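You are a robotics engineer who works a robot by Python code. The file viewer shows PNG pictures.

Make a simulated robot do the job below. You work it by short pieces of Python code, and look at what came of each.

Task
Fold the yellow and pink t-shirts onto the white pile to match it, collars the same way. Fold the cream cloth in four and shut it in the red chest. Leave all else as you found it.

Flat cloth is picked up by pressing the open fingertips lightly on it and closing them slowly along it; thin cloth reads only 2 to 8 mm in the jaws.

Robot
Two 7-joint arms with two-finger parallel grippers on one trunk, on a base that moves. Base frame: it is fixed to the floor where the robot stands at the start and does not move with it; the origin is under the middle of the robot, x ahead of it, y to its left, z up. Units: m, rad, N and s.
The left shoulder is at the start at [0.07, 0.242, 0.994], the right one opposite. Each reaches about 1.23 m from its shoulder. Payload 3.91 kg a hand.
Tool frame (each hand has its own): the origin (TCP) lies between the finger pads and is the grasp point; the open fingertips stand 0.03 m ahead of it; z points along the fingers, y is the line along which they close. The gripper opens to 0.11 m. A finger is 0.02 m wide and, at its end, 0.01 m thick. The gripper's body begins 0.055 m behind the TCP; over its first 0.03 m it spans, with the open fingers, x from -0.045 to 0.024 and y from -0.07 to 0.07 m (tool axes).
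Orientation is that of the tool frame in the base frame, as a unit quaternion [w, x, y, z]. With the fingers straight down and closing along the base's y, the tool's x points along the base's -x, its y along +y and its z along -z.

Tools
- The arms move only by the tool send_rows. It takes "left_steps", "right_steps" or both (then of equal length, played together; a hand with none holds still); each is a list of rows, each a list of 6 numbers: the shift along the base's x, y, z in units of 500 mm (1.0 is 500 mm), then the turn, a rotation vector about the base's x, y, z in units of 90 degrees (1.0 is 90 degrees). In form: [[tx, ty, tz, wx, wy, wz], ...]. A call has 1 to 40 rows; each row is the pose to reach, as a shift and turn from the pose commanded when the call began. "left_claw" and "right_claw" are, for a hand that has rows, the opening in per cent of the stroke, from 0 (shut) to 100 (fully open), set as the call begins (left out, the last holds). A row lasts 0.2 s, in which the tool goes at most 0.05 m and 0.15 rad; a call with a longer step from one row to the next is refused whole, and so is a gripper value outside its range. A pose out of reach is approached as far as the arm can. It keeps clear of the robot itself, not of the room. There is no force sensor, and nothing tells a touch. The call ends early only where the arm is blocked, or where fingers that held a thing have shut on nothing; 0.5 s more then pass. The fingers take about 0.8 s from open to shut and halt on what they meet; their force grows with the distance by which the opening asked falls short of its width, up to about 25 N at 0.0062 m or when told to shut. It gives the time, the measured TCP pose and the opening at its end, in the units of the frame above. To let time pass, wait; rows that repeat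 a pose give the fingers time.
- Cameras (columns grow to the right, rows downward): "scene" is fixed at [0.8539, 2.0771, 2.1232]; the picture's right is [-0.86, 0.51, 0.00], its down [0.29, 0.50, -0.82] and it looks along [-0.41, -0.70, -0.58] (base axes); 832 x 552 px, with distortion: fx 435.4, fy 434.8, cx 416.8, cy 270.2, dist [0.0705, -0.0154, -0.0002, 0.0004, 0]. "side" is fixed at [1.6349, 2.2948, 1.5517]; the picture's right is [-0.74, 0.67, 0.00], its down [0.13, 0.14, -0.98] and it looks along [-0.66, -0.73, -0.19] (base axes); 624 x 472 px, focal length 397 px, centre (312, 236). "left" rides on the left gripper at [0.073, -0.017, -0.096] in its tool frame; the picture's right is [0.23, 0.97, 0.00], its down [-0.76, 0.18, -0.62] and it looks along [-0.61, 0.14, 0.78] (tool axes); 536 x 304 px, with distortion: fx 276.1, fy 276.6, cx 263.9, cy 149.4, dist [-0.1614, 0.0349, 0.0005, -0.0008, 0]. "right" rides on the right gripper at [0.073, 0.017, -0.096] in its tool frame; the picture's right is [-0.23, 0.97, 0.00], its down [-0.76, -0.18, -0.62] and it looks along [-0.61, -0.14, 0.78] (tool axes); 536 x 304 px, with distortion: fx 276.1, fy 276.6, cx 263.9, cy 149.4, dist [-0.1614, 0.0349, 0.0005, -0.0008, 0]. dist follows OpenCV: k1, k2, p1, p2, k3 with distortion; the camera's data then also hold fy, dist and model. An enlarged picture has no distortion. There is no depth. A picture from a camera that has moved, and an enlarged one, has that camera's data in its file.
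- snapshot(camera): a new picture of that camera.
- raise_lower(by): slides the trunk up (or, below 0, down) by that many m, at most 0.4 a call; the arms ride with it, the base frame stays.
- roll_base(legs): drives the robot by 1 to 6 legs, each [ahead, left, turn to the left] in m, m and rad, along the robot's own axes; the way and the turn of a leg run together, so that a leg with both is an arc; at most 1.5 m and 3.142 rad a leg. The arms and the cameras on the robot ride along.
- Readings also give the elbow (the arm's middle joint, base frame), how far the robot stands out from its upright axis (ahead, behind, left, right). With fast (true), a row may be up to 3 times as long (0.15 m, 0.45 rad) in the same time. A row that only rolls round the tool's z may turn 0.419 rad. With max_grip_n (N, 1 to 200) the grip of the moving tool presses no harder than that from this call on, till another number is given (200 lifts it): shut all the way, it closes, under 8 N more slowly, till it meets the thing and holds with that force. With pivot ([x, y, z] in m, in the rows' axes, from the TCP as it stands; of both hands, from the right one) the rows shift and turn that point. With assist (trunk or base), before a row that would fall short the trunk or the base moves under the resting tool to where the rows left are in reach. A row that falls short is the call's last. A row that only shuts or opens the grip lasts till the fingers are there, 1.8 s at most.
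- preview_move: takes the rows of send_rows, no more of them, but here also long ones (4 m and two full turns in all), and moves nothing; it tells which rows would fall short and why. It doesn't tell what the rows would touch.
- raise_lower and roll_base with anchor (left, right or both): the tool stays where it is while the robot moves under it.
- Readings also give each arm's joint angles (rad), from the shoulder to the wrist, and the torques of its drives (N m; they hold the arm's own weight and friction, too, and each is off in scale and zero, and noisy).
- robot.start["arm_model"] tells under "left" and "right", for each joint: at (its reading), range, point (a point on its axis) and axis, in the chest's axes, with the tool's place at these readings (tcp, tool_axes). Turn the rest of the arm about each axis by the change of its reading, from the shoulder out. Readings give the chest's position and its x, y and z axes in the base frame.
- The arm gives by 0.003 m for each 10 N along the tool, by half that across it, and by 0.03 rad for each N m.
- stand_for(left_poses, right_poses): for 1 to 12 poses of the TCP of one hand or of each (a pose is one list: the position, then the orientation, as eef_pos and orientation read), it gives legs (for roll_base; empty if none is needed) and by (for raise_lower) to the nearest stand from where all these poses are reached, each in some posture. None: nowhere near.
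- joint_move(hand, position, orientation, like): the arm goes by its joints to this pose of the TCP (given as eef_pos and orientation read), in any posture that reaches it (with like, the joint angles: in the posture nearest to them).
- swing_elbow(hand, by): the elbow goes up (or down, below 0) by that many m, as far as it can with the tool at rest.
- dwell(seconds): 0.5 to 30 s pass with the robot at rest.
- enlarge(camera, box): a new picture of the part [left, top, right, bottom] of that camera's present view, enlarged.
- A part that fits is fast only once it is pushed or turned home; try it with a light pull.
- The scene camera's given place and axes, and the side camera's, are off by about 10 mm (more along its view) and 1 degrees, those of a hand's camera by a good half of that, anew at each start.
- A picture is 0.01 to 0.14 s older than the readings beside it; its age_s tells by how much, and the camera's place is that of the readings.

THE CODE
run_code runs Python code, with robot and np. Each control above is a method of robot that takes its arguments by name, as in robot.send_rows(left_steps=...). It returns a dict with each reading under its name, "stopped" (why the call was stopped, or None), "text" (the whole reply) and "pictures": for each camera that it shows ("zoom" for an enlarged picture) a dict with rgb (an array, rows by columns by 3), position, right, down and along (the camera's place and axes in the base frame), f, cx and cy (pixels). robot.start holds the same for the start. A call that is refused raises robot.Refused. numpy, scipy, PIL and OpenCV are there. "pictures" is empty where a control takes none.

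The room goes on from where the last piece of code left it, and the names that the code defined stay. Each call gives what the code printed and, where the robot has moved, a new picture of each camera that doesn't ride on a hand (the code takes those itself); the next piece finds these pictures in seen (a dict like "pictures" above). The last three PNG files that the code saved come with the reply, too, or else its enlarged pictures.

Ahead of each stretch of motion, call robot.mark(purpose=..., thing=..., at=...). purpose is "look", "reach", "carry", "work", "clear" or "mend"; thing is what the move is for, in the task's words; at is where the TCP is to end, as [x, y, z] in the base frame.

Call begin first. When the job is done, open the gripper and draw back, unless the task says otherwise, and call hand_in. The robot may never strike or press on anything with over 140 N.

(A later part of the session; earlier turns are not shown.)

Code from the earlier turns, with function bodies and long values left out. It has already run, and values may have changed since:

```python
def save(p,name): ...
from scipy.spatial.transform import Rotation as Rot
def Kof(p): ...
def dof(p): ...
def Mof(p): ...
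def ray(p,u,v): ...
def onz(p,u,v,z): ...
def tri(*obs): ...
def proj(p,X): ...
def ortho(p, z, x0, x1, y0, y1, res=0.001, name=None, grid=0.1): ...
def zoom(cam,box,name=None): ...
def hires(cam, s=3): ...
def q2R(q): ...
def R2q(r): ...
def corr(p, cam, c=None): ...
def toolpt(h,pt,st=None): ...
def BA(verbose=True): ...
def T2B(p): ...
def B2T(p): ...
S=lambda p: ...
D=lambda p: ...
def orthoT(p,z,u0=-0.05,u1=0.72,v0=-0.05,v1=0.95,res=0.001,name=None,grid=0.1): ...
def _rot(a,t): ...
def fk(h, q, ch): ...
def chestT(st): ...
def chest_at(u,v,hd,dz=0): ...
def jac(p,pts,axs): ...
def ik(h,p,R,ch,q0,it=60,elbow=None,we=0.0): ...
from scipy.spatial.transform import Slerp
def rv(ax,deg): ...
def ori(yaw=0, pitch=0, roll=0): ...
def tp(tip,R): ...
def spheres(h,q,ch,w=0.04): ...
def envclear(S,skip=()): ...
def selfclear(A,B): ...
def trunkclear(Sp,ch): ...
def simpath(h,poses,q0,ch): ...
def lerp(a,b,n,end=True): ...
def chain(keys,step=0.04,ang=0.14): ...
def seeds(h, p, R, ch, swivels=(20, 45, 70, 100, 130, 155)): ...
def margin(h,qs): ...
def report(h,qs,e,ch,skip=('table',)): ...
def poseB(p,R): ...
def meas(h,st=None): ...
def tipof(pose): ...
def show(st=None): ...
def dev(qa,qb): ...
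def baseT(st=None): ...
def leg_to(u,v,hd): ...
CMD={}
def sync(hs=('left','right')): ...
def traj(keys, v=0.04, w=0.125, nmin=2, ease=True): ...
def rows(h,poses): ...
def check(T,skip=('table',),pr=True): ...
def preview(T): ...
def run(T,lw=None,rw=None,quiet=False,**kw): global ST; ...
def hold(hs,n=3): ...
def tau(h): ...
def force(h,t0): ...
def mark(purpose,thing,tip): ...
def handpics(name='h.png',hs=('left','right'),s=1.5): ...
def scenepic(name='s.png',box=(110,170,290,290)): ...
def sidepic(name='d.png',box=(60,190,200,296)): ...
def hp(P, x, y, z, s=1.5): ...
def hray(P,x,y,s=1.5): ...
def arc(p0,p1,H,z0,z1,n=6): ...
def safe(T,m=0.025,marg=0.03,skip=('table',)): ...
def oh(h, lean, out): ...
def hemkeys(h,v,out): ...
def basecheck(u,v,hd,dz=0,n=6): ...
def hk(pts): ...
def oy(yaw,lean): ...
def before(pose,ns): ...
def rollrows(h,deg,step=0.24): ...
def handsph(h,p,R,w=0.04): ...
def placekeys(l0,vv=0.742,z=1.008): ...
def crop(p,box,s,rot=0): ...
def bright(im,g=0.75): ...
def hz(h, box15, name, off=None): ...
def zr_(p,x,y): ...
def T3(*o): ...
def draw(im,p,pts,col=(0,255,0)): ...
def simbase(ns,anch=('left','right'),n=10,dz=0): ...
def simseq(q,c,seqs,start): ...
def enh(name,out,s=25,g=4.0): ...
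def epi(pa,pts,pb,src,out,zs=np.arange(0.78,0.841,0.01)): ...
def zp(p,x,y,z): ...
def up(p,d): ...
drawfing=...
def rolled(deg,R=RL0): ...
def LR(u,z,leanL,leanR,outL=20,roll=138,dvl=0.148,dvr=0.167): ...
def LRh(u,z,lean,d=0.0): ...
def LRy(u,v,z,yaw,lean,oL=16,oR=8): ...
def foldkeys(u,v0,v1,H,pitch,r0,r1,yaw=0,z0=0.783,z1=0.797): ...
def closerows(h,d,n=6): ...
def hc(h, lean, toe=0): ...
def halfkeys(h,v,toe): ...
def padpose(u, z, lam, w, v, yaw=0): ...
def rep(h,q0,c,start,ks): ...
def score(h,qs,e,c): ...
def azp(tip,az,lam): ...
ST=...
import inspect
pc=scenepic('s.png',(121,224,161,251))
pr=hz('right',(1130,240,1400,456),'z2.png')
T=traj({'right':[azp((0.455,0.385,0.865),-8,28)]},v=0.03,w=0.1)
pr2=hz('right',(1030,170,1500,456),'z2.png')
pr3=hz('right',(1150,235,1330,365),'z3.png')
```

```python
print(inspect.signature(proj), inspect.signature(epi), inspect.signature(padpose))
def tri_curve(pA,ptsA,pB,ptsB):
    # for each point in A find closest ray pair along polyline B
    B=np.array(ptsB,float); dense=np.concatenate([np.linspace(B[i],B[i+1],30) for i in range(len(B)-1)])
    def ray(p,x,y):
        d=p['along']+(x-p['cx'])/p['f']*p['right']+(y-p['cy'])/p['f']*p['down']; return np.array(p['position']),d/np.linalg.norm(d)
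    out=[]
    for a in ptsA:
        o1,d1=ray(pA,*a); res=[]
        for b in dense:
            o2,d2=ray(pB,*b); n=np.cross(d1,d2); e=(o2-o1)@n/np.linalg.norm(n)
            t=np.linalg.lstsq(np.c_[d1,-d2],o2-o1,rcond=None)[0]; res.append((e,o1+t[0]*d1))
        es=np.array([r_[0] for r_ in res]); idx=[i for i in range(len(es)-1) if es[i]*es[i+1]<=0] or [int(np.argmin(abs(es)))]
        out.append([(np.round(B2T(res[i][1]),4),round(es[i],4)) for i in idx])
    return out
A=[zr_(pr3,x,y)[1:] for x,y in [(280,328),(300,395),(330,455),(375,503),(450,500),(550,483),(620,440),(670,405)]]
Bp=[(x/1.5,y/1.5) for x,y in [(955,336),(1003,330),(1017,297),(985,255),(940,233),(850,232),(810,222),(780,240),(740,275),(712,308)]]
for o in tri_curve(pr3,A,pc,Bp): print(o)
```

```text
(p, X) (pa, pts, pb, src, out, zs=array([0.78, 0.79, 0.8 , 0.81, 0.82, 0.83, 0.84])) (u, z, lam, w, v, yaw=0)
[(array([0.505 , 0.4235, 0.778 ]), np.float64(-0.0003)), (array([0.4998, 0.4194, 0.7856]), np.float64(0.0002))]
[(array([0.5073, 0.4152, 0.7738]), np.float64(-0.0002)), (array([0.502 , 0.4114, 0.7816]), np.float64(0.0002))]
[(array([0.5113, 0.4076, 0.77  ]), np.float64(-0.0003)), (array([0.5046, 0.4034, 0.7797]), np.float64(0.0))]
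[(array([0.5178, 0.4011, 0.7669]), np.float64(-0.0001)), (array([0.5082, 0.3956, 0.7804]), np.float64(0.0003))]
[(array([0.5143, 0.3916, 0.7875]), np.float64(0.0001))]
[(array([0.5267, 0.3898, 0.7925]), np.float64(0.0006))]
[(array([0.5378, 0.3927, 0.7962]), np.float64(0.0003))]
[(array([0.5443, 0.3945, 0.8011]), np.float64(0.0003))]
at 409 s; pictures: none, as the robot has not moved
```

```python
print(baseT(), chestT(ST)[0])
vc=0.40; Lh=0.18
def cseq(vc):
    R=[tp((0.49,0.40,0.83),ori(30,25)),tp((0.511,0.41,0.785),ori(0,25)),tp((0.40,0.33,0.83),ori(45,22)),tp((0.18,vc-Lh,0.82),oh('right',0,20)),
       tp((0.10,vc-Lh,1.10),oh('right',0,20)),tp((-0.04,vc-Lh,1.12),oh('right',0,20)),tp((-0.04,vc-Lh,0.90),oh('right',10,20)),tp((0.2,vc-Lh,0.84),oh('right',25,20)),tp((0.42,vc-Lh,0.82),oh('right',30,20)),
       tp((0.25,vc-Lh,0.92),oh('right',10,20)),tp((0.05,vc-Lh,0.80),oh('right',20,20))]
    L=[tp((0.22,0.72,0.98),oh('left',15,10)),tp((0.28,0.48,0.86),oh('left',10,5)),tp((0.28,0.48,0.785),oh('left',0,5)),
       tp((0.10,vc+Lh,1.10),oh('left',0,20)),tp((-0.04,vc+Lh,1.12),oh('left',0,20)),tp((-0.04,vc+Lh,0.90),oh('left',10,20)),tp((0.2,vc+Lh,0.84),oh('left',25,20)),tp((0.42,vc+Lh,0.82),oh('left',35,20)),
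       tp((0.25,vc+Lh,0.92),oh('left',10,20)),tp((0.05,vc+Lh,0.80),oh('left',20,20))]
    return {'left':L,'right':R}
import time; t0=time.time()
res=[]
S=cseq(0.40)
for ns in [(-0.459,0.95,-32.7),(-0.40,0.95,-25),(-0.40,0.85,-25),(-0.40,0.85,-15),(-0.38,0.9,-20),(-0.42,0.80,-20),(-0.42,0.80,-30),(-0.40,0.75,-10)]:
  for dz in (0,-0.12):
    q,c=simbase(ns,dz=dz)
    print(ns,dz)
    simseq(q,c,S,CMD)
print(time.time()-t0)
```

```text
(np.float64(-0.4589056419917415), np.float64(0.9499711067111279), np.float64(-32.69764939857328)) [-0.4435  0.9474  1.4021]
(-0.459, 0.95, -32.7) 0
   left err 0.000 marg 0.22 j4 pile 0.017 shelf 0.040 trunk 0.22 elbow v 0.96..1.52 z 1.16..1.35 q [ 1.07  0.48 -1.84  1.89  0.46 -1.2   0.68]
   right err 2.567 marg 0.02 j4 shelf -0.048 bench -0.048 trunk -0.17 elbow v 0.41..1.15 z 0.91..1.74 q [ 1.61 -0.38 -1.28  0.05  1.84 -1.62 -2.98]
   apart 0.288
(-0.459, 0.95, -32.7) -0.12
   left err 0.000 marg 0.13 j4 pile 0.017 shelf 0.041 trunk 0.24 elbow v 0.99..1.54 z 1.10..1.26 q [ 1.19  0.51 -1.77  2.05  0.6  -1.33  0.66]
   right err 2.455 marg 0.02 j4 shelf 0.025 bwall 0.180 trunk -0.04 elbow v 0.37..0.87 z 1.13..1.77 q [ 2.77 -0.38 -1.04  0.05  1.93 -1.34 -2.98]
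   apart 0.289
(-0.4, 0.95, -25) 0
   left err 0.000 marg 0.16 j4 pile 0.017 shelf 0.028 trunk 0.19 elbow v 0.97..1.54 z 1.15..1.31 q [ 1.1   0.29 -1.93  1.88  0.46 -1.24  0.73]
   right err 0.000 marg 0.46 j4 shelf 0.025 rwall 0.082 trunk 0.21 elbow v 0.17..0.42 z 1.17..1.37 q [ 0.9   1.13 -1.45  1.5   1.82 -0.79 -1.96]
   apart 0.331
(-0.4, 0.95, -25) -0.12
   left err 0.000 marg 0.07 j4 pile 0.017 shelf 0.026 trunk 0.21 elbow v 0.99..1.55 z 1.09..1.23 q [ 1.25  0.3  -1.87  2.04  0.61 -1.34  0.74]
   right err 0.000 marg 0.34 j6 shelf 0.025 rwall 0.082 trunk 0.24 elbow v 0.16..0.36 z 1.11..1.27 q [ 1.06  1.23 -1.48  1.65  1.81 -0.89 -1.85]
   apart 0.331
(-0.4, 0.85, -25) 0
   left err 0.000 marg 0.10 j4 pile 0.017 shelf 0.029 trunk 0.17 elbow v 0.97..1.50 z 1.14..1.36 q [ 1.03  0.47 -1.91  2.05  0.35 -1.27  0.69]
   right err 0.000 marg 0.49 j4 rwall 0.004 shelf 0.025 trunk 0.20 elbow v 0.07..0.33 z 1.16..1.36 q [ 0.9   1.13 -1.51  1.69  1.62 -0.71 -1.69]
   apart 0.331
(-0.4, 0.85, -25) -0.12
   left err 0.000 marg 0.05 j4 pile 0.017 shelf 0.031 trunk 0.17 elbow v 0.99..1.52 z 1.08..1.27 q [ 1.17  0.49 -1.86  2.22  0.51 -1.39  0.71]
   right err 0.000 marg 0.40 j6 rwall 0.001 shelf 0.025 trunk 0.23 elbow v 0.06..0.28 z 1.09..1.27 q [ 1.04  1.23 -1.5   1.84  1.64 -0.83 -1.6 ]
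   apart 0.331
(-0.4, 0.85, -15) 0
   left err 0.000 marg 0.19 j4 pile 0.017 shelf 0.042 trunk 0.16 elbow v 0.97..1.51 z 1.14..1.31 q [ 1.08  0.31 -1.96  1.98  0.4  -1.22  0.64]
   right err 0.000 marg 0.42 j4 rwall -0.001 shelf 0.025 trunk 0.23 elbow v 0.06..0.28 z 1.17..1.41 q [ 0.92  1.33 -1.64  1.76  1.72 -0.55 -1.71]
   apart 0.331
(-0.4, 0.85, -15) -0.12
   left err 0.000 marg 0.13 j4 pile 0.017 shelf 0.041 trunk 0.16 elbow v 0.99..1.53 z 1.09..1.23 q [ 1.23  0.32 -1.91  2.14  0.56 -1.32  0.66]
   right err 0.000 marg 0.39 j4 rwall -0.003 shelf 0.025 trunk 0.26 elbow v 0.06..0.24 z 1.11..1.30 q [ 1.1   1.45 -1.66  1.91  1.71 -0.69 -1.62]
   apart 0.331
(-0.38, 0.9, -20) 0
   left err 0.000 marg 0.14 j4 pile 0.017 shelf 0.027 trunk 0.16 elbow v 0.97..1.53 z 1.14..1.31 q [ 1.08  0.27 -1.97  1.95  0.42 -1.26  0.72]
   right err 0.000 marg 0.52 j4 shelf 0.025 rwall 0.051 trunk 0.23 elbow v 0.11..0.32 z 1.17..1.39 q [ 0.92  1.27 -1.58  1.67  1.8  -0.64 -1.86]
   apart 0.331
(-0.38, 0.9, -20) -0.12
   left err 0.000 marg 0.05 j4 pile 0.017 shelf 0.025 trunk 0.16 elbow v 0.99..1.54 z 1.09..1.23 q [ 1.24  0.28 -1.91  2.11  0.58 -1.36  0.75]
   right err 0.000 marg 0.40 j6 shelf 0.025 rwall 0.048 trunk 0.25 elbow v 0.11..0.28 z 1.11..1.29 q [ 1.09  1.38 -1.6   1.82  1.78 -0.77 -1.75]
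   apart 0.331
(-0.42, 0.8, -20) 0
   left err 0.000 marg 0.08 j4 pile 0.017 shelf 0.045 trunk 0.16 elbow v 0.97..1.48 z 1.14..1.36 q [ 1.01  0.51 -1.9   2.07  0.34 -1.22  0.6 ]
   right err 0.000 marg 0.40 j4 rwall -0.050 shelf 0.025 trunk 0.21 elbow v 0.01..0.29 z 1.15..1.37 q [ 0.9   1.18 -1.56  1.77  1.53 -0.63 -1.53]
   apart 0.331
(-0.42, 0.8, -20) -0.12
   left err 0.000 marg 0.05 j4 pile 0.017 shelf 0.048 trunk 0.16 elbow v 0.99..1.50 z 1.08..1.27 q [ 1.16  0.53 -1.84  2.24  0.5  -1.34  0.6 ]
   right err 0.000 marg 0.37 j4 rwall -0.052 shelf 0.025 trunk 0.23 elbow v 0.01..0.24 z 1.09..1.28 q [ 1.04  1.29 -1.54  1.93  1.56 -0.76 -1.46]
   apart 0.331
(-0.42, 0.8, -30) 0
   left err 0.024 marg 0.02 j4 pile 0.017 shelf 0.036 trunk 0.16 elbow v 0.97..1.46 z 1.13..1.42 q [ 0.93  0.68 -1.83  2.14  0.28 -1.26  0.65]
   right err 0.000 marg 0.40 j2 rwall -0.040 shelf 0.025 trunk 0.17 elbow v 0.02..0.35 z 1.15..1.34 q [ 0.9   0.98 -1.48  1.69  1.49 -0.78 -1.57]
   apart 0.331
(-0.42, 0.8, -30) -0.12
   left err 0.045 marg 0.02 j4 pile 0.017 shelf 0.040 trunk 0.16 elbow v 0.99..1.48 z 1.07..1.32 q [ 1.06  0.71 -1.77  2.32  0.45 -1.4   0.64]
   right err 0.000 marg 0.41 j6 rwall -0.044 shelf 0.025 trunk 0.20 elbow v 0.02..0.29 z 1.09..1.26 q [ 1.02  1.06 -1.44  1.85  1.52 -0.9  -1.48]
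   apart 0.331
(-0.4, 0.75, -10) 0
   left err 0.000 marg 0.05 j4 pile 0.017 shelf 0.052 trunk 0.13 elbow v 0.97..1.47 z 1.13..1.33 q [ 1.02  0.44 -1.95  2.09  0.33 -1.2   0.52]
   right err 0.000 marg 0.22 j4 rwall -0.075 shelf 0.025 trunk 0.23 elbow v -0.04..0.20 z 1.15..1.43 q [ 0.92  1.38 -1.72  1.94  1.37 -0.44 -1.29]
   apart 0.331
(-0.4, 0.75, -10) -0.12
   left err 0.000 marg 0.03 j4 pile 0.017 shelf 0.054 trunk 0.13 elbow v 0.99..1.48 z 1.08..1.24 q [ 1.18  0.45 -1.9   2.26  0.5  -1.31  0.55]
   right err 0.000 marg 0.19 j4 rwall -0.075 shelf 0.025 trunk 0.26 elbow v -0.04..0.16 z 1.09..1.31 q [ 1.09  1.51 -1.72  2.1   1.45 -0.61 -1.29]
   apart 0.331
5.96361231803894
at 409 s; pictures: none, as the robot has not moved
```

```python
ns=(-0.40,0.965,-24)
u0,v0,h0=baseT()
for t in (0.25,0.5,0.75,1):
    q,c=simbase((u0+t*(ns[0]-u0),v0+t*(ns[1]-v0),h0+t*(ns[2]-h0)))
    for h in q: print(t,h,report(h,np.array([q[h]]),0,c))
q,c=simbase(ns,anch=('right',))
print('left unanchored',report('left',np.array([q['left']]),0,c), fk('left',q['left'],c)[0])
print(leg_to(*ns))
```

```text
0.25 left err 0.000 marg 0.20 j4 bottles 0.164 shelf 0.208 trunk 0.33 elbow v 1.53..1.53 z 1.34..1.34
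0.25 right err 0.000 marg 0.64 j2 shelf 0.022 pile 0.212 trunk 0.22 elbow v 0.38..0.38 z 1.22..1.22
0.5 left err 0.000 marg 0.18 j4 bottles 0.164 shelf 0.208 trunk 0.33 elbow v 1.53..1.53 z 1.33..1.33
0.5 right err 0.000 marg 0.73 j2 shelf 0.021 pile 0.212 trunk 0.23 elbow v 0.36..0.36 z 1.23..1.23
0.75 left err 0.000 marg 0.17 j4 bottles 0.164 shelf 0.208 trunk 0.32 elbow v 1.54..1.54 z 1.31..1.31
0.75 right err 0.000 marg 0.82 j2 shelf 0.022 pile 0.212 trunk 0.24 elbow v 0.34..0.34 z 1.23..1.23
1 left err 0.000 marg 0.17 j4 bottles 0.164 shelf 0.208 trunk 0.31 elbow v 1.54..1.54 z 1.30..1.30
1 right err 0.000 marg 0.91 j2 shelf 0.022 pile 0.212 trunk 0.25 elbow v 0.32..0.32 z 1.24..1.24
left unanchored err 0.000 marg 0.17 j4 bottles 0.171 wbox 0.217 trunk 0.33 elbow v 1.62..1.62 z 1.36..1.36 [0.2728 1.1209 1.035 ]
[0.044747925807844896, 0.04123676370102578, 0.15180261918920837]
at 409 s; pictures: none, as the robot has not moved
```

```python
mark('reach','cream cloth',(0.511,0.41,0.785))
ST=robot.roll_base(legs=[leg_to(*ns)],anchor='both')
print(ST['stopped']); sync(); show(); print(baseT(),chestT(ST)[0])
P=handpics('h.png',['left','right'])
pr4=hz('right',(1150,235,1330,365),'z3.png')
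```

```text
None
t 411.7 stopped None
  left tip [0.2554 0.9879 0.9996] z [ 0.38 -0.3  -0.87] w 0.1096 elbow [0.13 1.54 1.31] q [1.091, 1.257, -1.559, 2.381, 0.681, -1.098, 1.073]
  right tip [0.4576 0.3879 0.8647] z [ 0.47 -0.06 -0.88] w 0.0499 elbow [-0.12  0.31  1.24] q [1.236, 0.532, -1.653, 1.192, 1.112, -0.789, -1.007]
(np.float64(-0.40118715997010906), np.float64(0.961751889075576), np.float64(-23.816803574045522)) [-0.3854  0.9614  1.4012]
at 412 s; pictures: scene, side, h.png, z3.png
```

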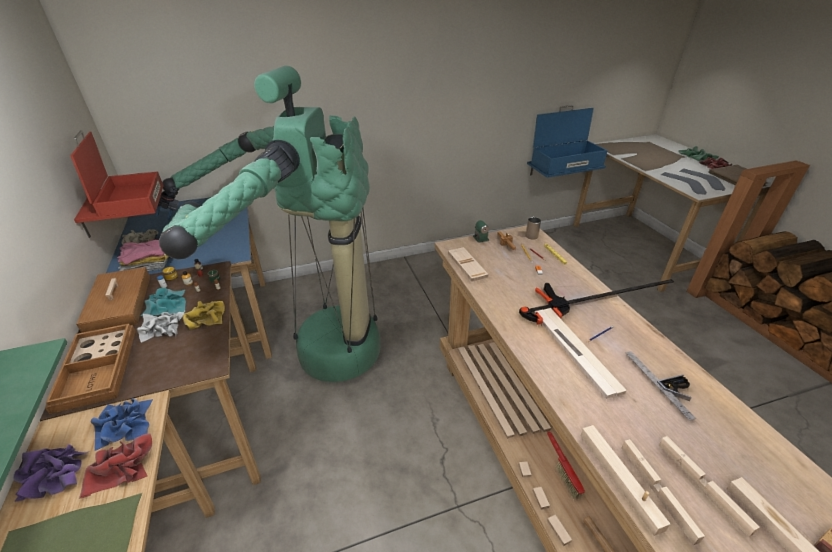

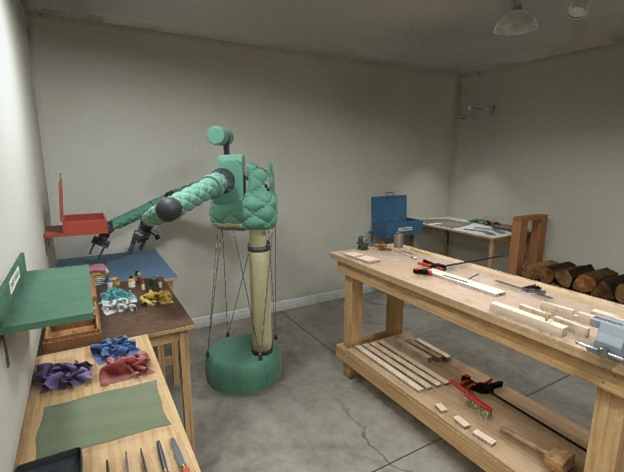

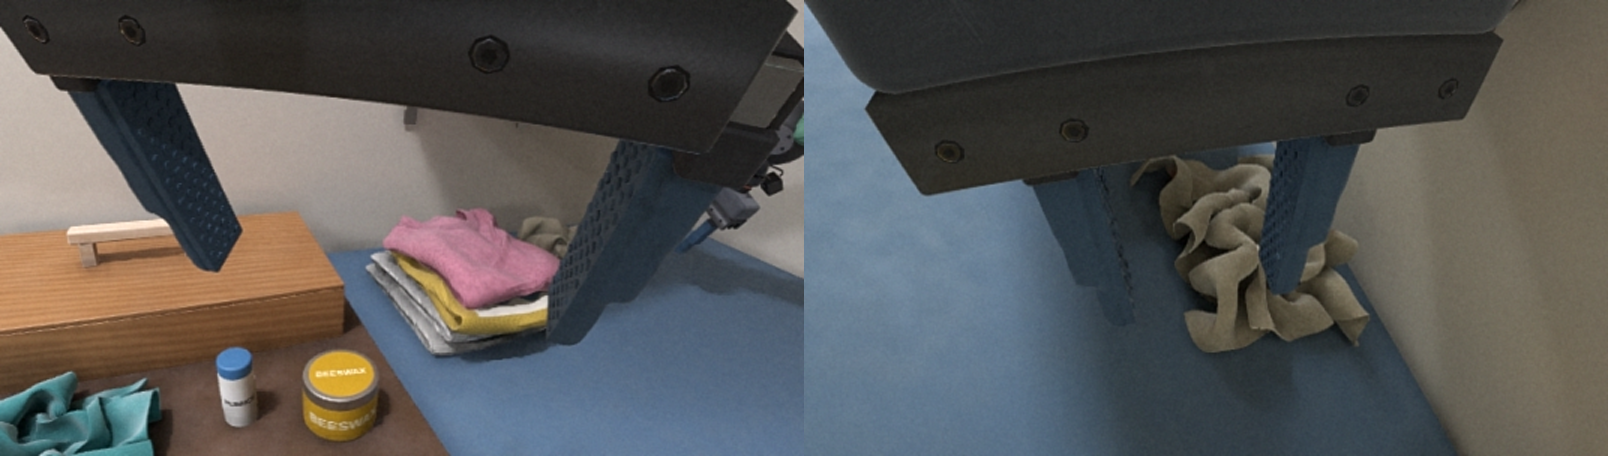

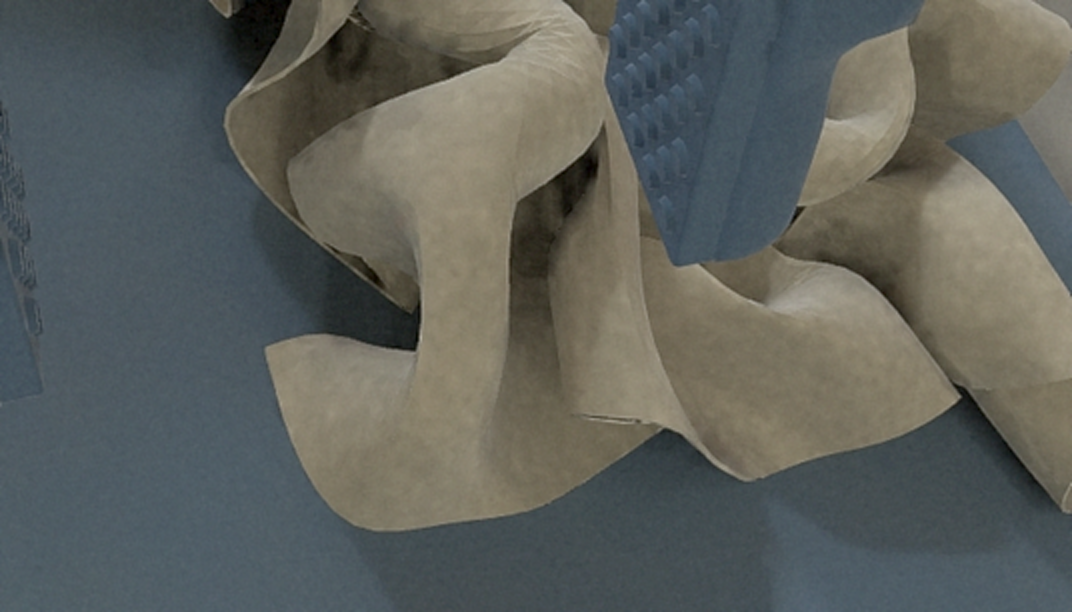

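```python
Rg=ori(0,25)
K=[tp((0.468,0.385,0.845),ori(40,26)),tp((0.498,0.408,0.815),Rg)]
K[0]=(K[0][0],Slerp([0,1],Rot.from_matrix([CMD['right'][1],Rg]))(0.55).as_matrix())
K[0]=tp((0.468,0.388,0.842),K[0][1])
T=traj({'right':K},v=0.03,w=0.14)
if safe(T,m=0.015):
    r=run(T,rw=0.052)
    P=handpics('h.png',['left','right'])
    drawfing(P,{'right':tp((0.516,0.408,0.7865),Rg)},{'right':0.052},'h2.png')
    t0=tau('right')
```

```text
right 13 rows err 0.000 marg 0.78 j2 shelf 0.020 pile 0.186 trunk 0.23 elbow v 0.31..0.37 z 1.17..1.24 q [ 1.1   0.38 -1.41  0.94  1.14 -0.86  0.19] handtable 0.074
arms apart 0.335 at row 12
t 415.4 stopped None
  left tip [0.2552 0.988  0.9996] z [ 0.38 -0.3  -0.87] w 0.1096 elbow [0.13 1.54 1.31] q [1.091, 1.255, -1.559, 2.381, 0.681, -1.1, 1.075]
  right tip [0.4984 0.4082 0.8163] z [ 0.43 -0.   -0.9 ] w 0.0529 elbow [-0.08  0.37  1.17] q [1.093, 0.386, -1.405, 0.948, 1.124, -0.859, 0.201]
   dev right [0.3 0.3 1.2] mm 0.005 rad w 0.0529
Traceback (most recent call last):
  File "code194", line 10, in <module>
    drawfing(P,{'right':tp((0.516,0.408,0.7865),Rg)},{'right':0.052},'h2.png')
    ~~~~~~~~^^^^^^^^^^^^^^^^^^^^^^^^^^^^^^^^^^^^^^^^^^^^^^^^^^^^^^^^^^^^^^^^^^
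  File "code103", line 7, in drawfing
    im=np.array(Image.open(name).convert('RGB'))
                ~~~~~~~~~~^^^^^^
FileNotFoundError: [Errno 2] No such file or directory: 'h2.png'
at 415 s; pictures: scene, side, h.png
```

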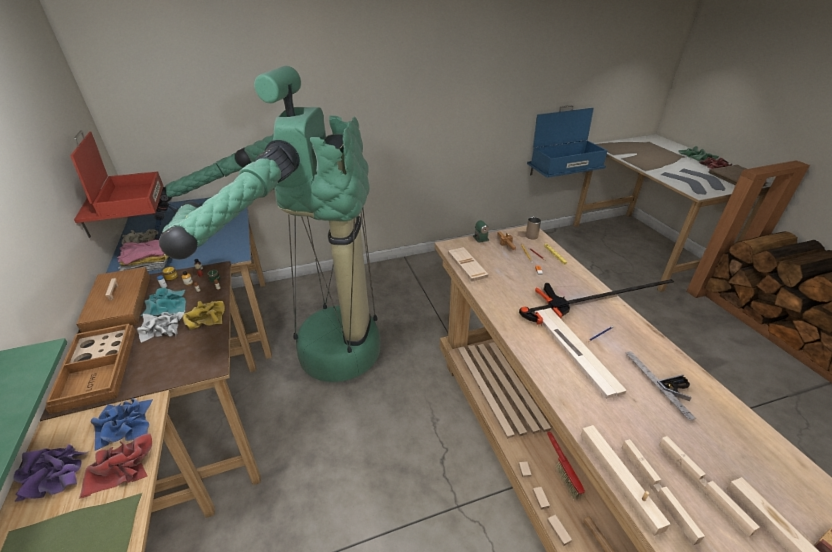

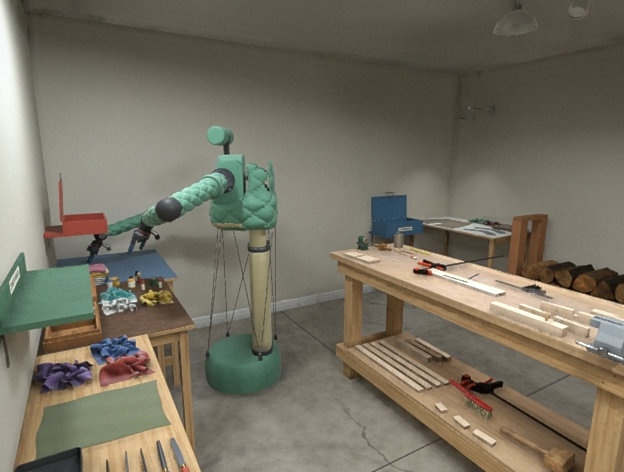

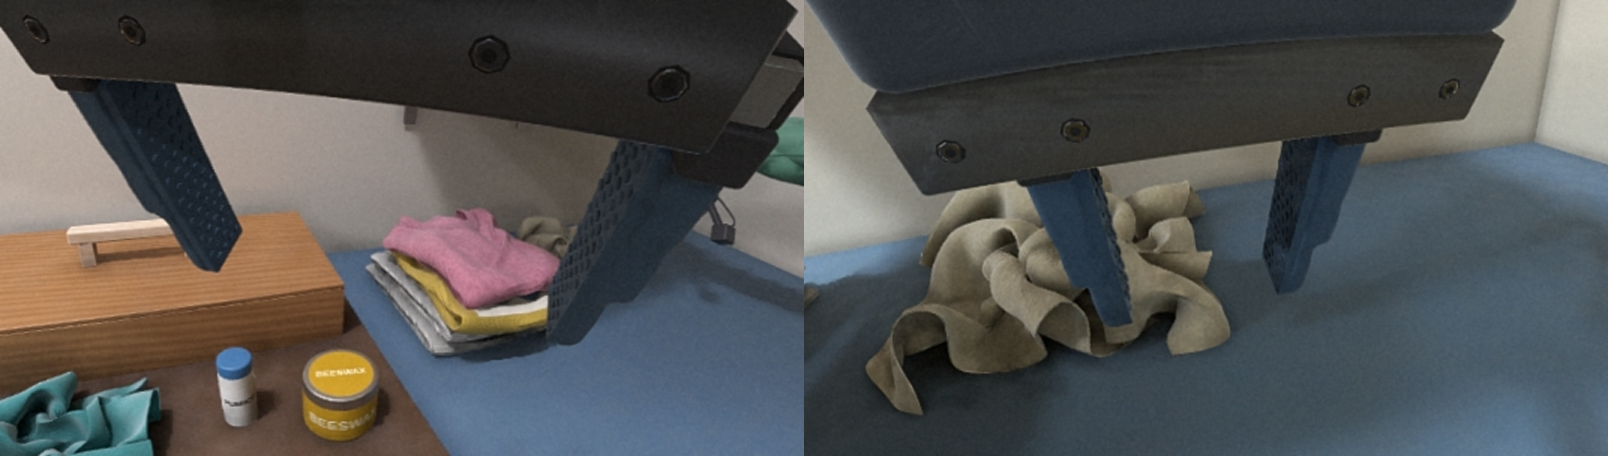

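```python
t0=tau('right')
drawfing(P,{'right':tp((0.516,0.408,0.7865),Rg)},{'right':0.052},'h.png')
pr5=hz('right',(1060,230,1300,380),'z3.png')
pr6=hz('right',(840,200,1240,440),'z2.png')
print(hp(P,1172,354,0.779),hp(P,920,414,0.779),hp(P,1228,335,0.785))
```

```text
[0.5052 0.4242 0.779 ] [0.4958 0.5337 0.779 ] [0.5031 0.3991 0.785 ]
at 415 s; pictures: h.png, z3.png, z2.png
```

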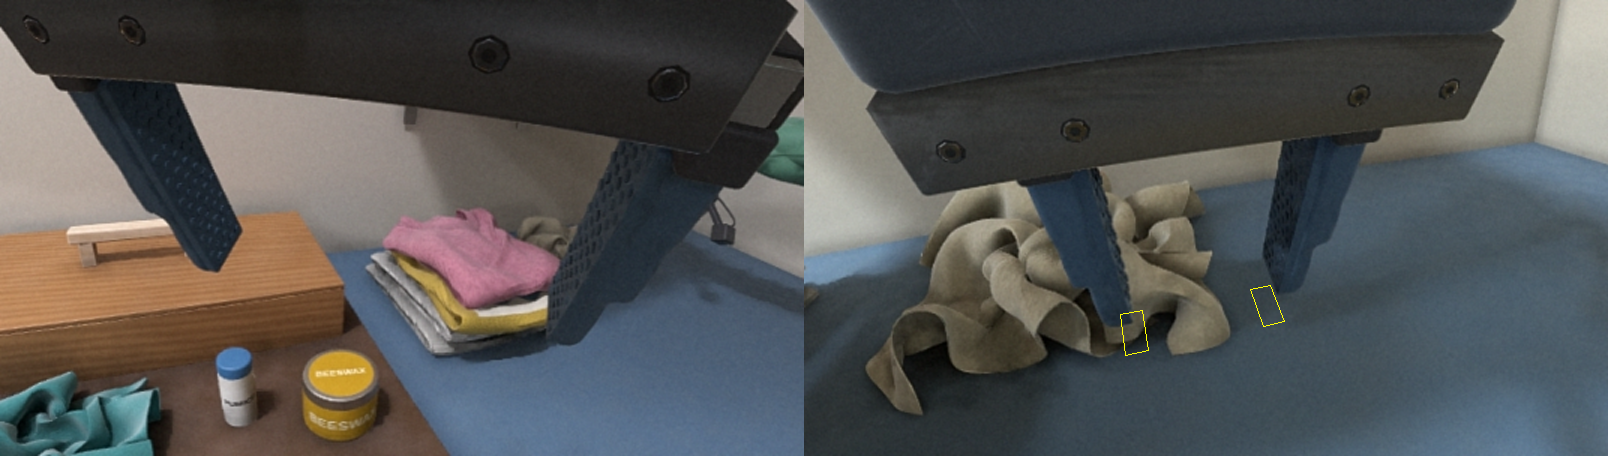

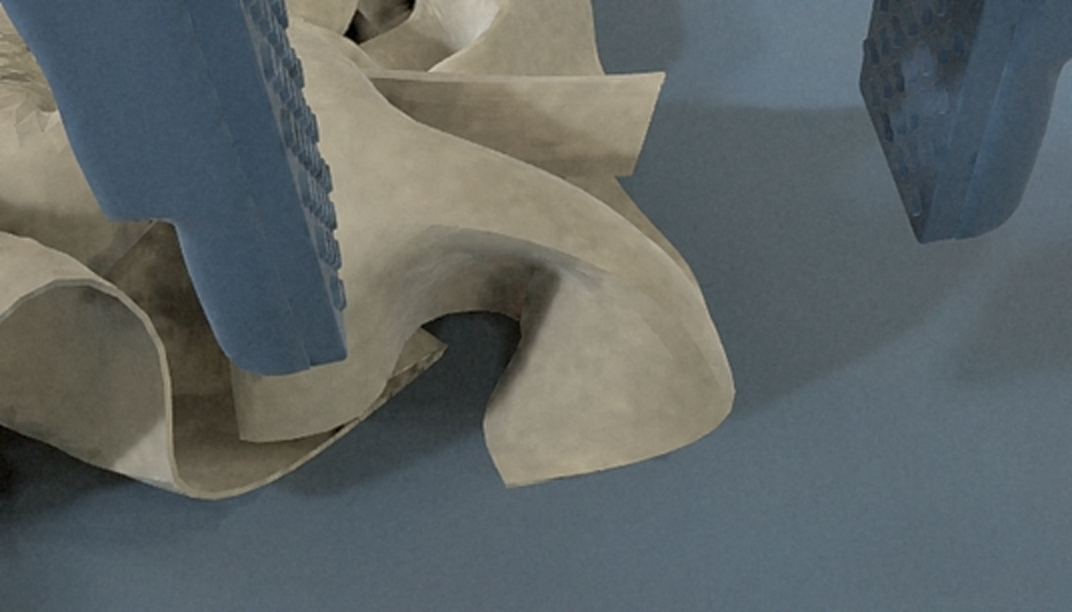

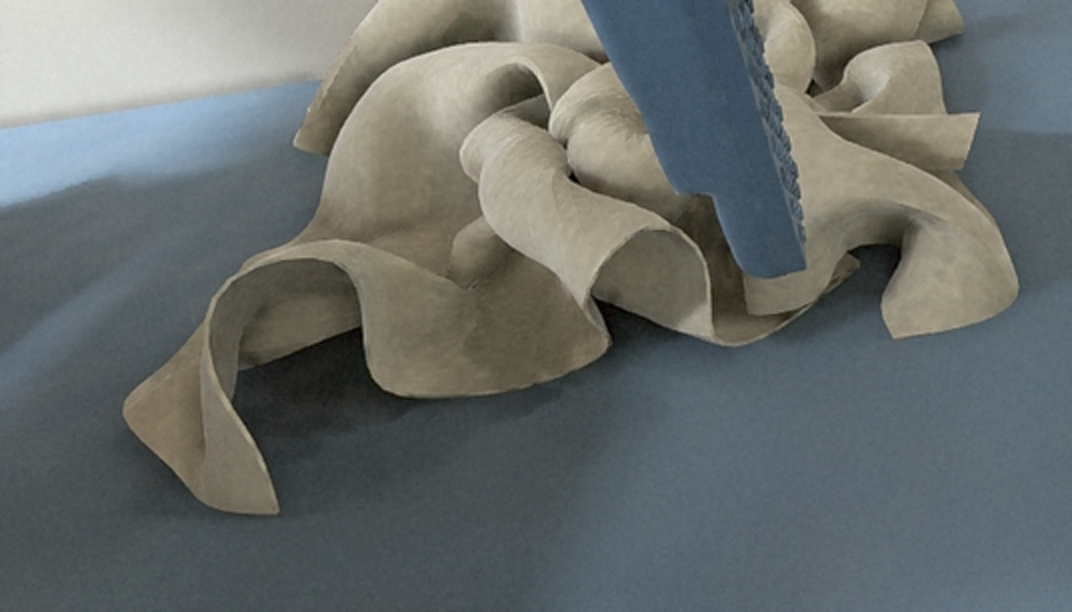

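```python
K=[tp((0.511,0.403,0.797),Rg),tp((0.517,0.403,0.786),Rg)]
T=traj({'right':K},v=0.015,nmin=4)
if safe(T,m=0.015):
    r=run(T,rw=0.038); print(force('right',t0))
    pr5=hz('right',(1080,200,1340,370),'z3.png')
```

```text
right 5 rows err 0.000 marg 0.71 j2 shelf 0.034 bwall 0.175 trunk 0.21 elbow v 0.38..0.41 z 1.16..1.17 q [ 1.08  0.3  -1.39  0.78  1.18 -0.82  0.09] handtable 0.045
arms apart 0.335 at row 4
t 416.7 stopped None
  left tip [0.2551 0.9878 0.9997] z [ 0.38 -0.3  -0.87] w 0.1096 elbow [0.13 1.54 1.31] q [1.091, 1.255, -1.559, 2.382, 0.681, -1.101, 1.075]
  right tip [0.5164 0.4026 0.7867] z [ 0.42 -0.   -0.91] w 0.038 elbow [-0.06  0.41  1.16] q [1.077, 0.309, -1.382, 0.787, 1.161, -0.819, 0.098]
   dev right [-0.6 -0.3  0.7] mm 0.004 rad w 0.038
[-1.2902 -0.6357 -0.0467]
at 417 s; pictures: scene, side, z3.png
```

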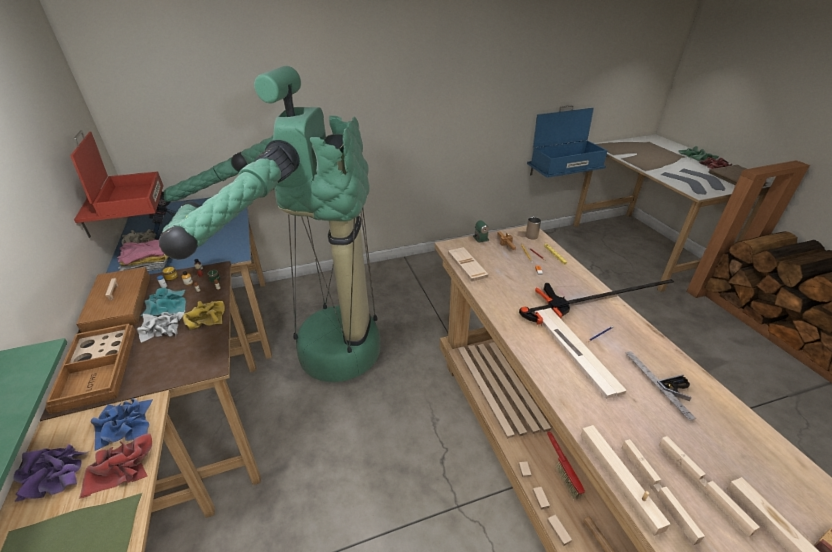

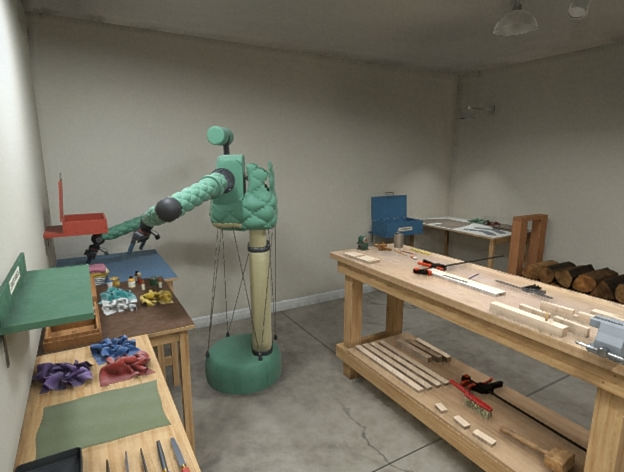

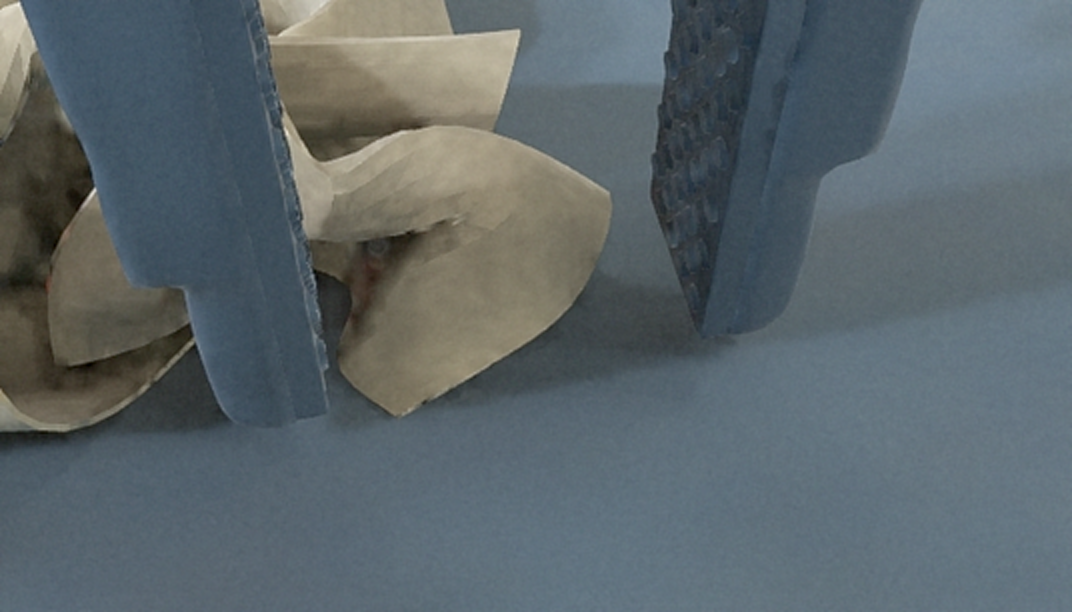

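```python
T={'right':closerows('right',(0.002,0.0,-0.0015))}
r=run(T,rw=0.0); print(force('right',t0))
pr5=hz('right',(1080,200,1340,370),'z3.png')
```

```text
t 418.5 stopped None
  left tip [0.2551 0.9879 0.9997] z [ 0.38 -0.3  -0.87] w 0.1096 elbow [0.13 1.54 1.31] q [1.091, 1.255, -1.559, 2.382, 0.681, -1.101, 1.075]
  right tip [0.519  0.4026 0.7855] z [ 0.42 -0.   -0.91] w 0.002 elbow [-0.06  0.41  1.16] q [1.079, 0.298, -1.381, 0.77, 1.166, -0.817, 0.086]
   dev right [ 0.  -0.3  1. ] mm 0.003 rad w 0.002
[-2.0411 -0.3538  0.7854]
at 419 s; pictures: scene, side, z3.png
```

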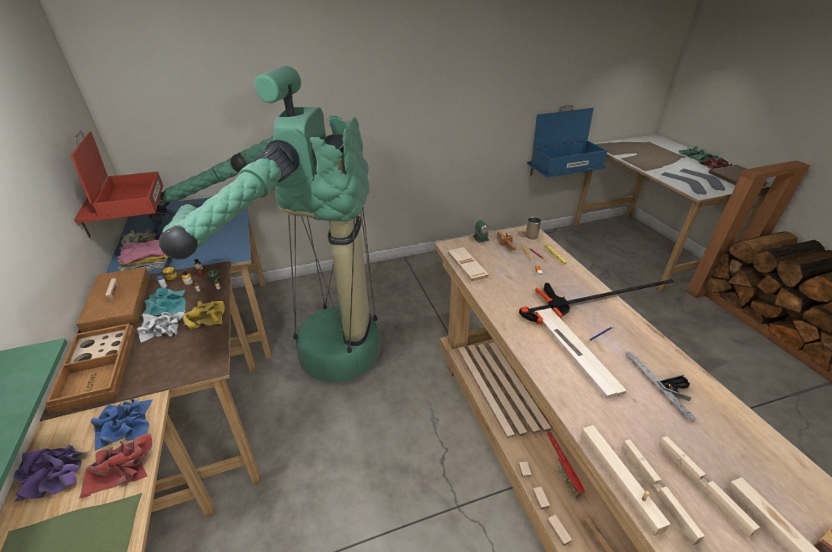

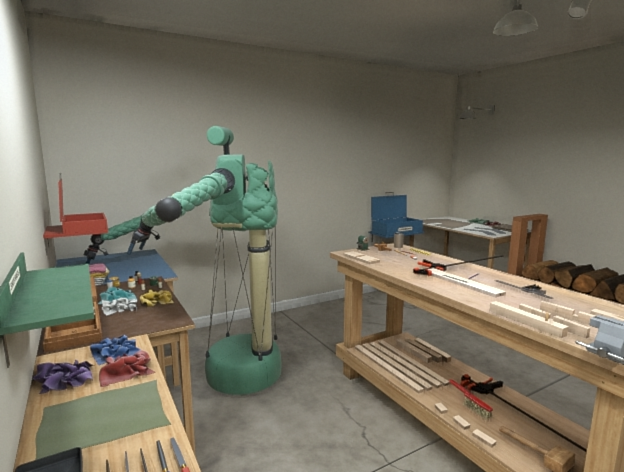

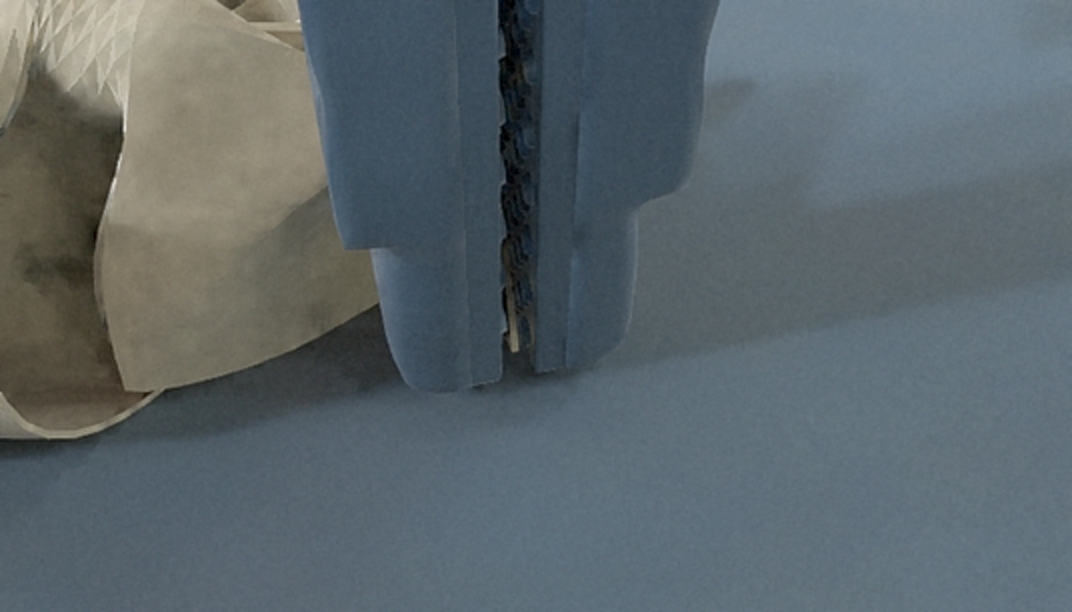

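```python
def mid(Ra,Rb,s): return Slerp([0,1],Rot.from_matrix([Ra,Rb]))(s).as_matrix()
RR=oh('right',0,20); RL=oh('left',12,8)
KR=[tp((0.49,0.39,0.81),mid(Rg,RR,0.1)),tp((0.33,0.33,0.825),mid(Rg,RR,0.55)),tp((0.15,0.25,0.82),RR)]
Rl0=CMD['left'][1]
KL=[tp((0.24,0.95,1.0),mid(Rl0,RL,0.1)),tp((0.20,0.80,0.99),mid(Rl0,RL,0.55)),tp((0.22,0.62,0.96),RL)]
T=traj({'left':KL,'right':KR},v=0.03,w=0.11)
if safe(T,m=0.02):
    mark('carry','cream cloth',(0.15,0.25,0.82))
    r=run(T,lw=0.045)
    P=handpics('h.png',['left','right'])
    ps=scenepic('s.png')
```

```text
left 17 rows err 0.000 marg 0.13 j4 shelf 0.103 bottles 0.163 trunk 0.25 elbow v 1.13..1.53 z 1.25..1.30 q [ 1.29  0.42 -1.68  1.86  1.01 -1.37  0.35] handtable 0.209
right 17 rows err 0.000 marg 0.73 j2 shelf 0.045 rwall 0.114 trunk 0.22 elbow v 0.22..0.40 z 1.16..1.21 q [ 0.98  0.92 -1.35  1.32  1.66 -1.26 -1.71] handtable 0.053
arms apart 0.335 at row 16
t 423.1 stopped None
  left tip [0.2198 0.6193 0.9602] z [ 0.21 -0.14 -0.97] w 0.045 elbow [0.29 1.14 1.26] q [1.297, 0.435, -1.682, 1.873, 1.002, -1.365, 0.353]
  right tip [0.1493 0.2496 0.821 ] z [ 0.    0.35 -0.94] w 0.0016 elbow [-0.33  0.22  1.21] q [0.977, 0.925, -1.349, 1.332, 1.651, -1.25, -1.693]
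   dev left [-0.3 -0.7  0.1] mm 0.003 rad w 0.045
   dev right [-0.8 -0.5  0.9] mm 0.006 rad w 0.0016
at 424 s; pictures: scene, side, h.png, s.png
```

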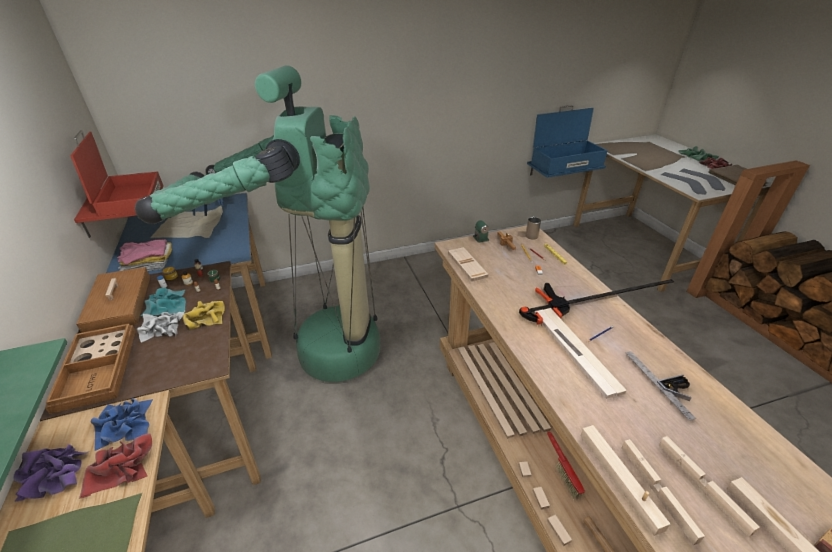

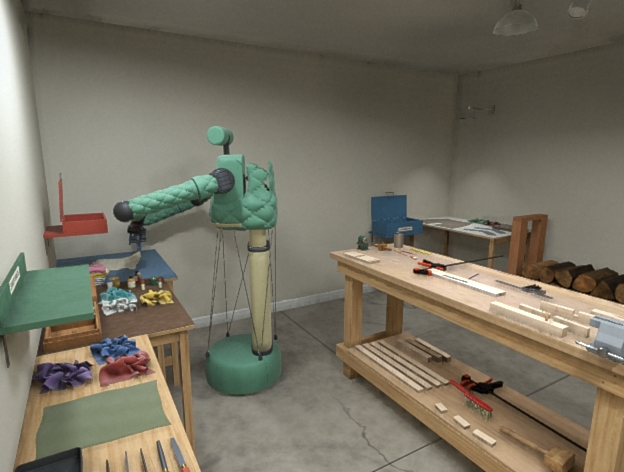

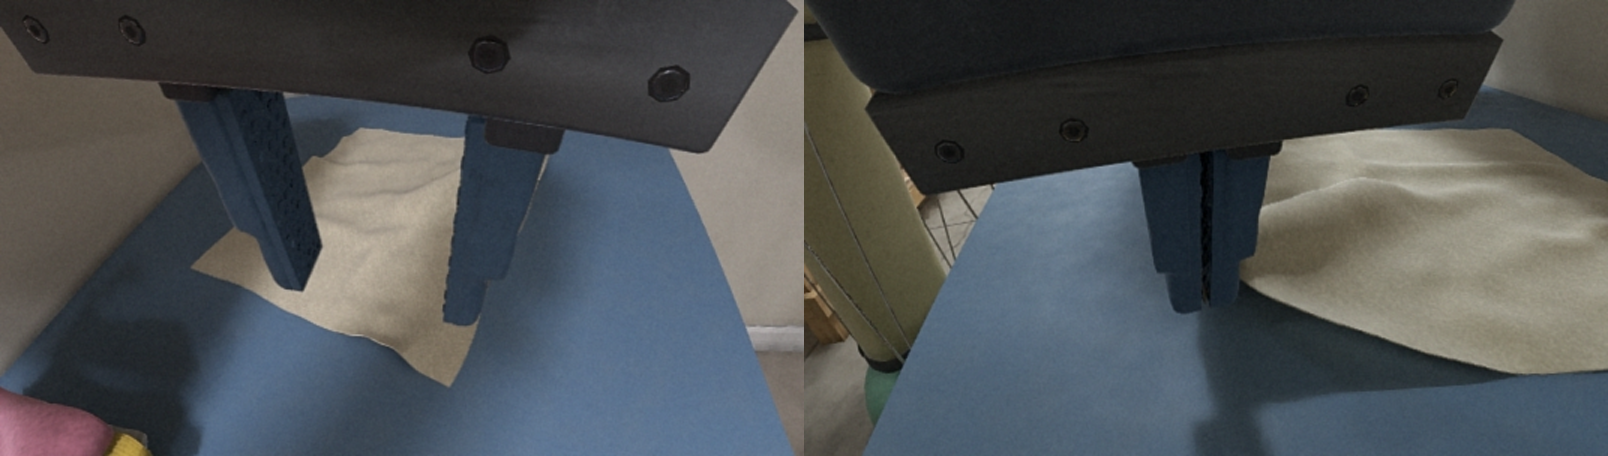

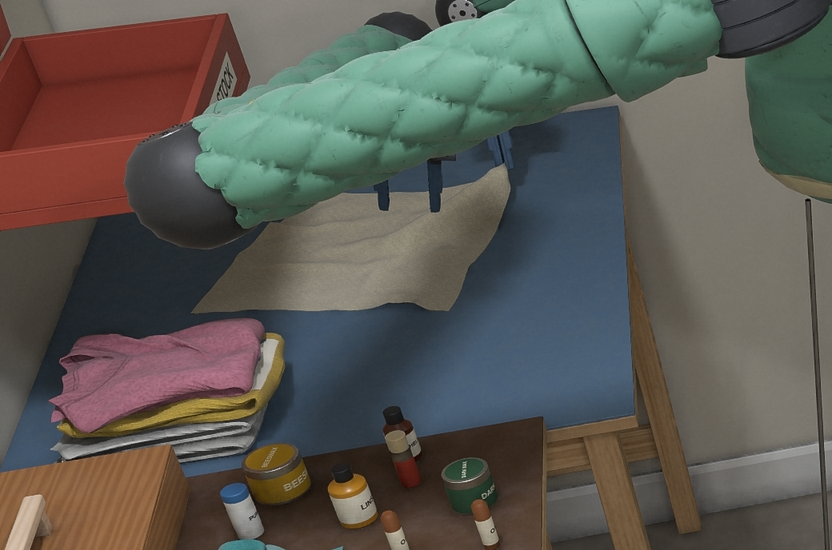

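```python
print('left cam', hp(P,450,387,0.78),hp(P,191,267,0.78),hp(P,358,128,0.78))
print('right cam', hp(P,1510,129,0.78))
o=orthoT(ps,0.78,0.0,0.70,0.05,0.70,0.001,'o.png',0.05)
pl=hz('left',(150,100,600,410),'z1.png')
orthoT(pl,0.78,0.0,0.70,0.05,0.70,0.001,'o2.png',0.05);
```

```text
left cam [0.2224 0.5621 0.78  ] [0.5332 0.4629 0.78  ] [0.4261 0.1585 0.78  ]
right cam [0.5302 0.4515 0.78  ]
at 428 s; pictures: o.png, z1.png, o2.png
```

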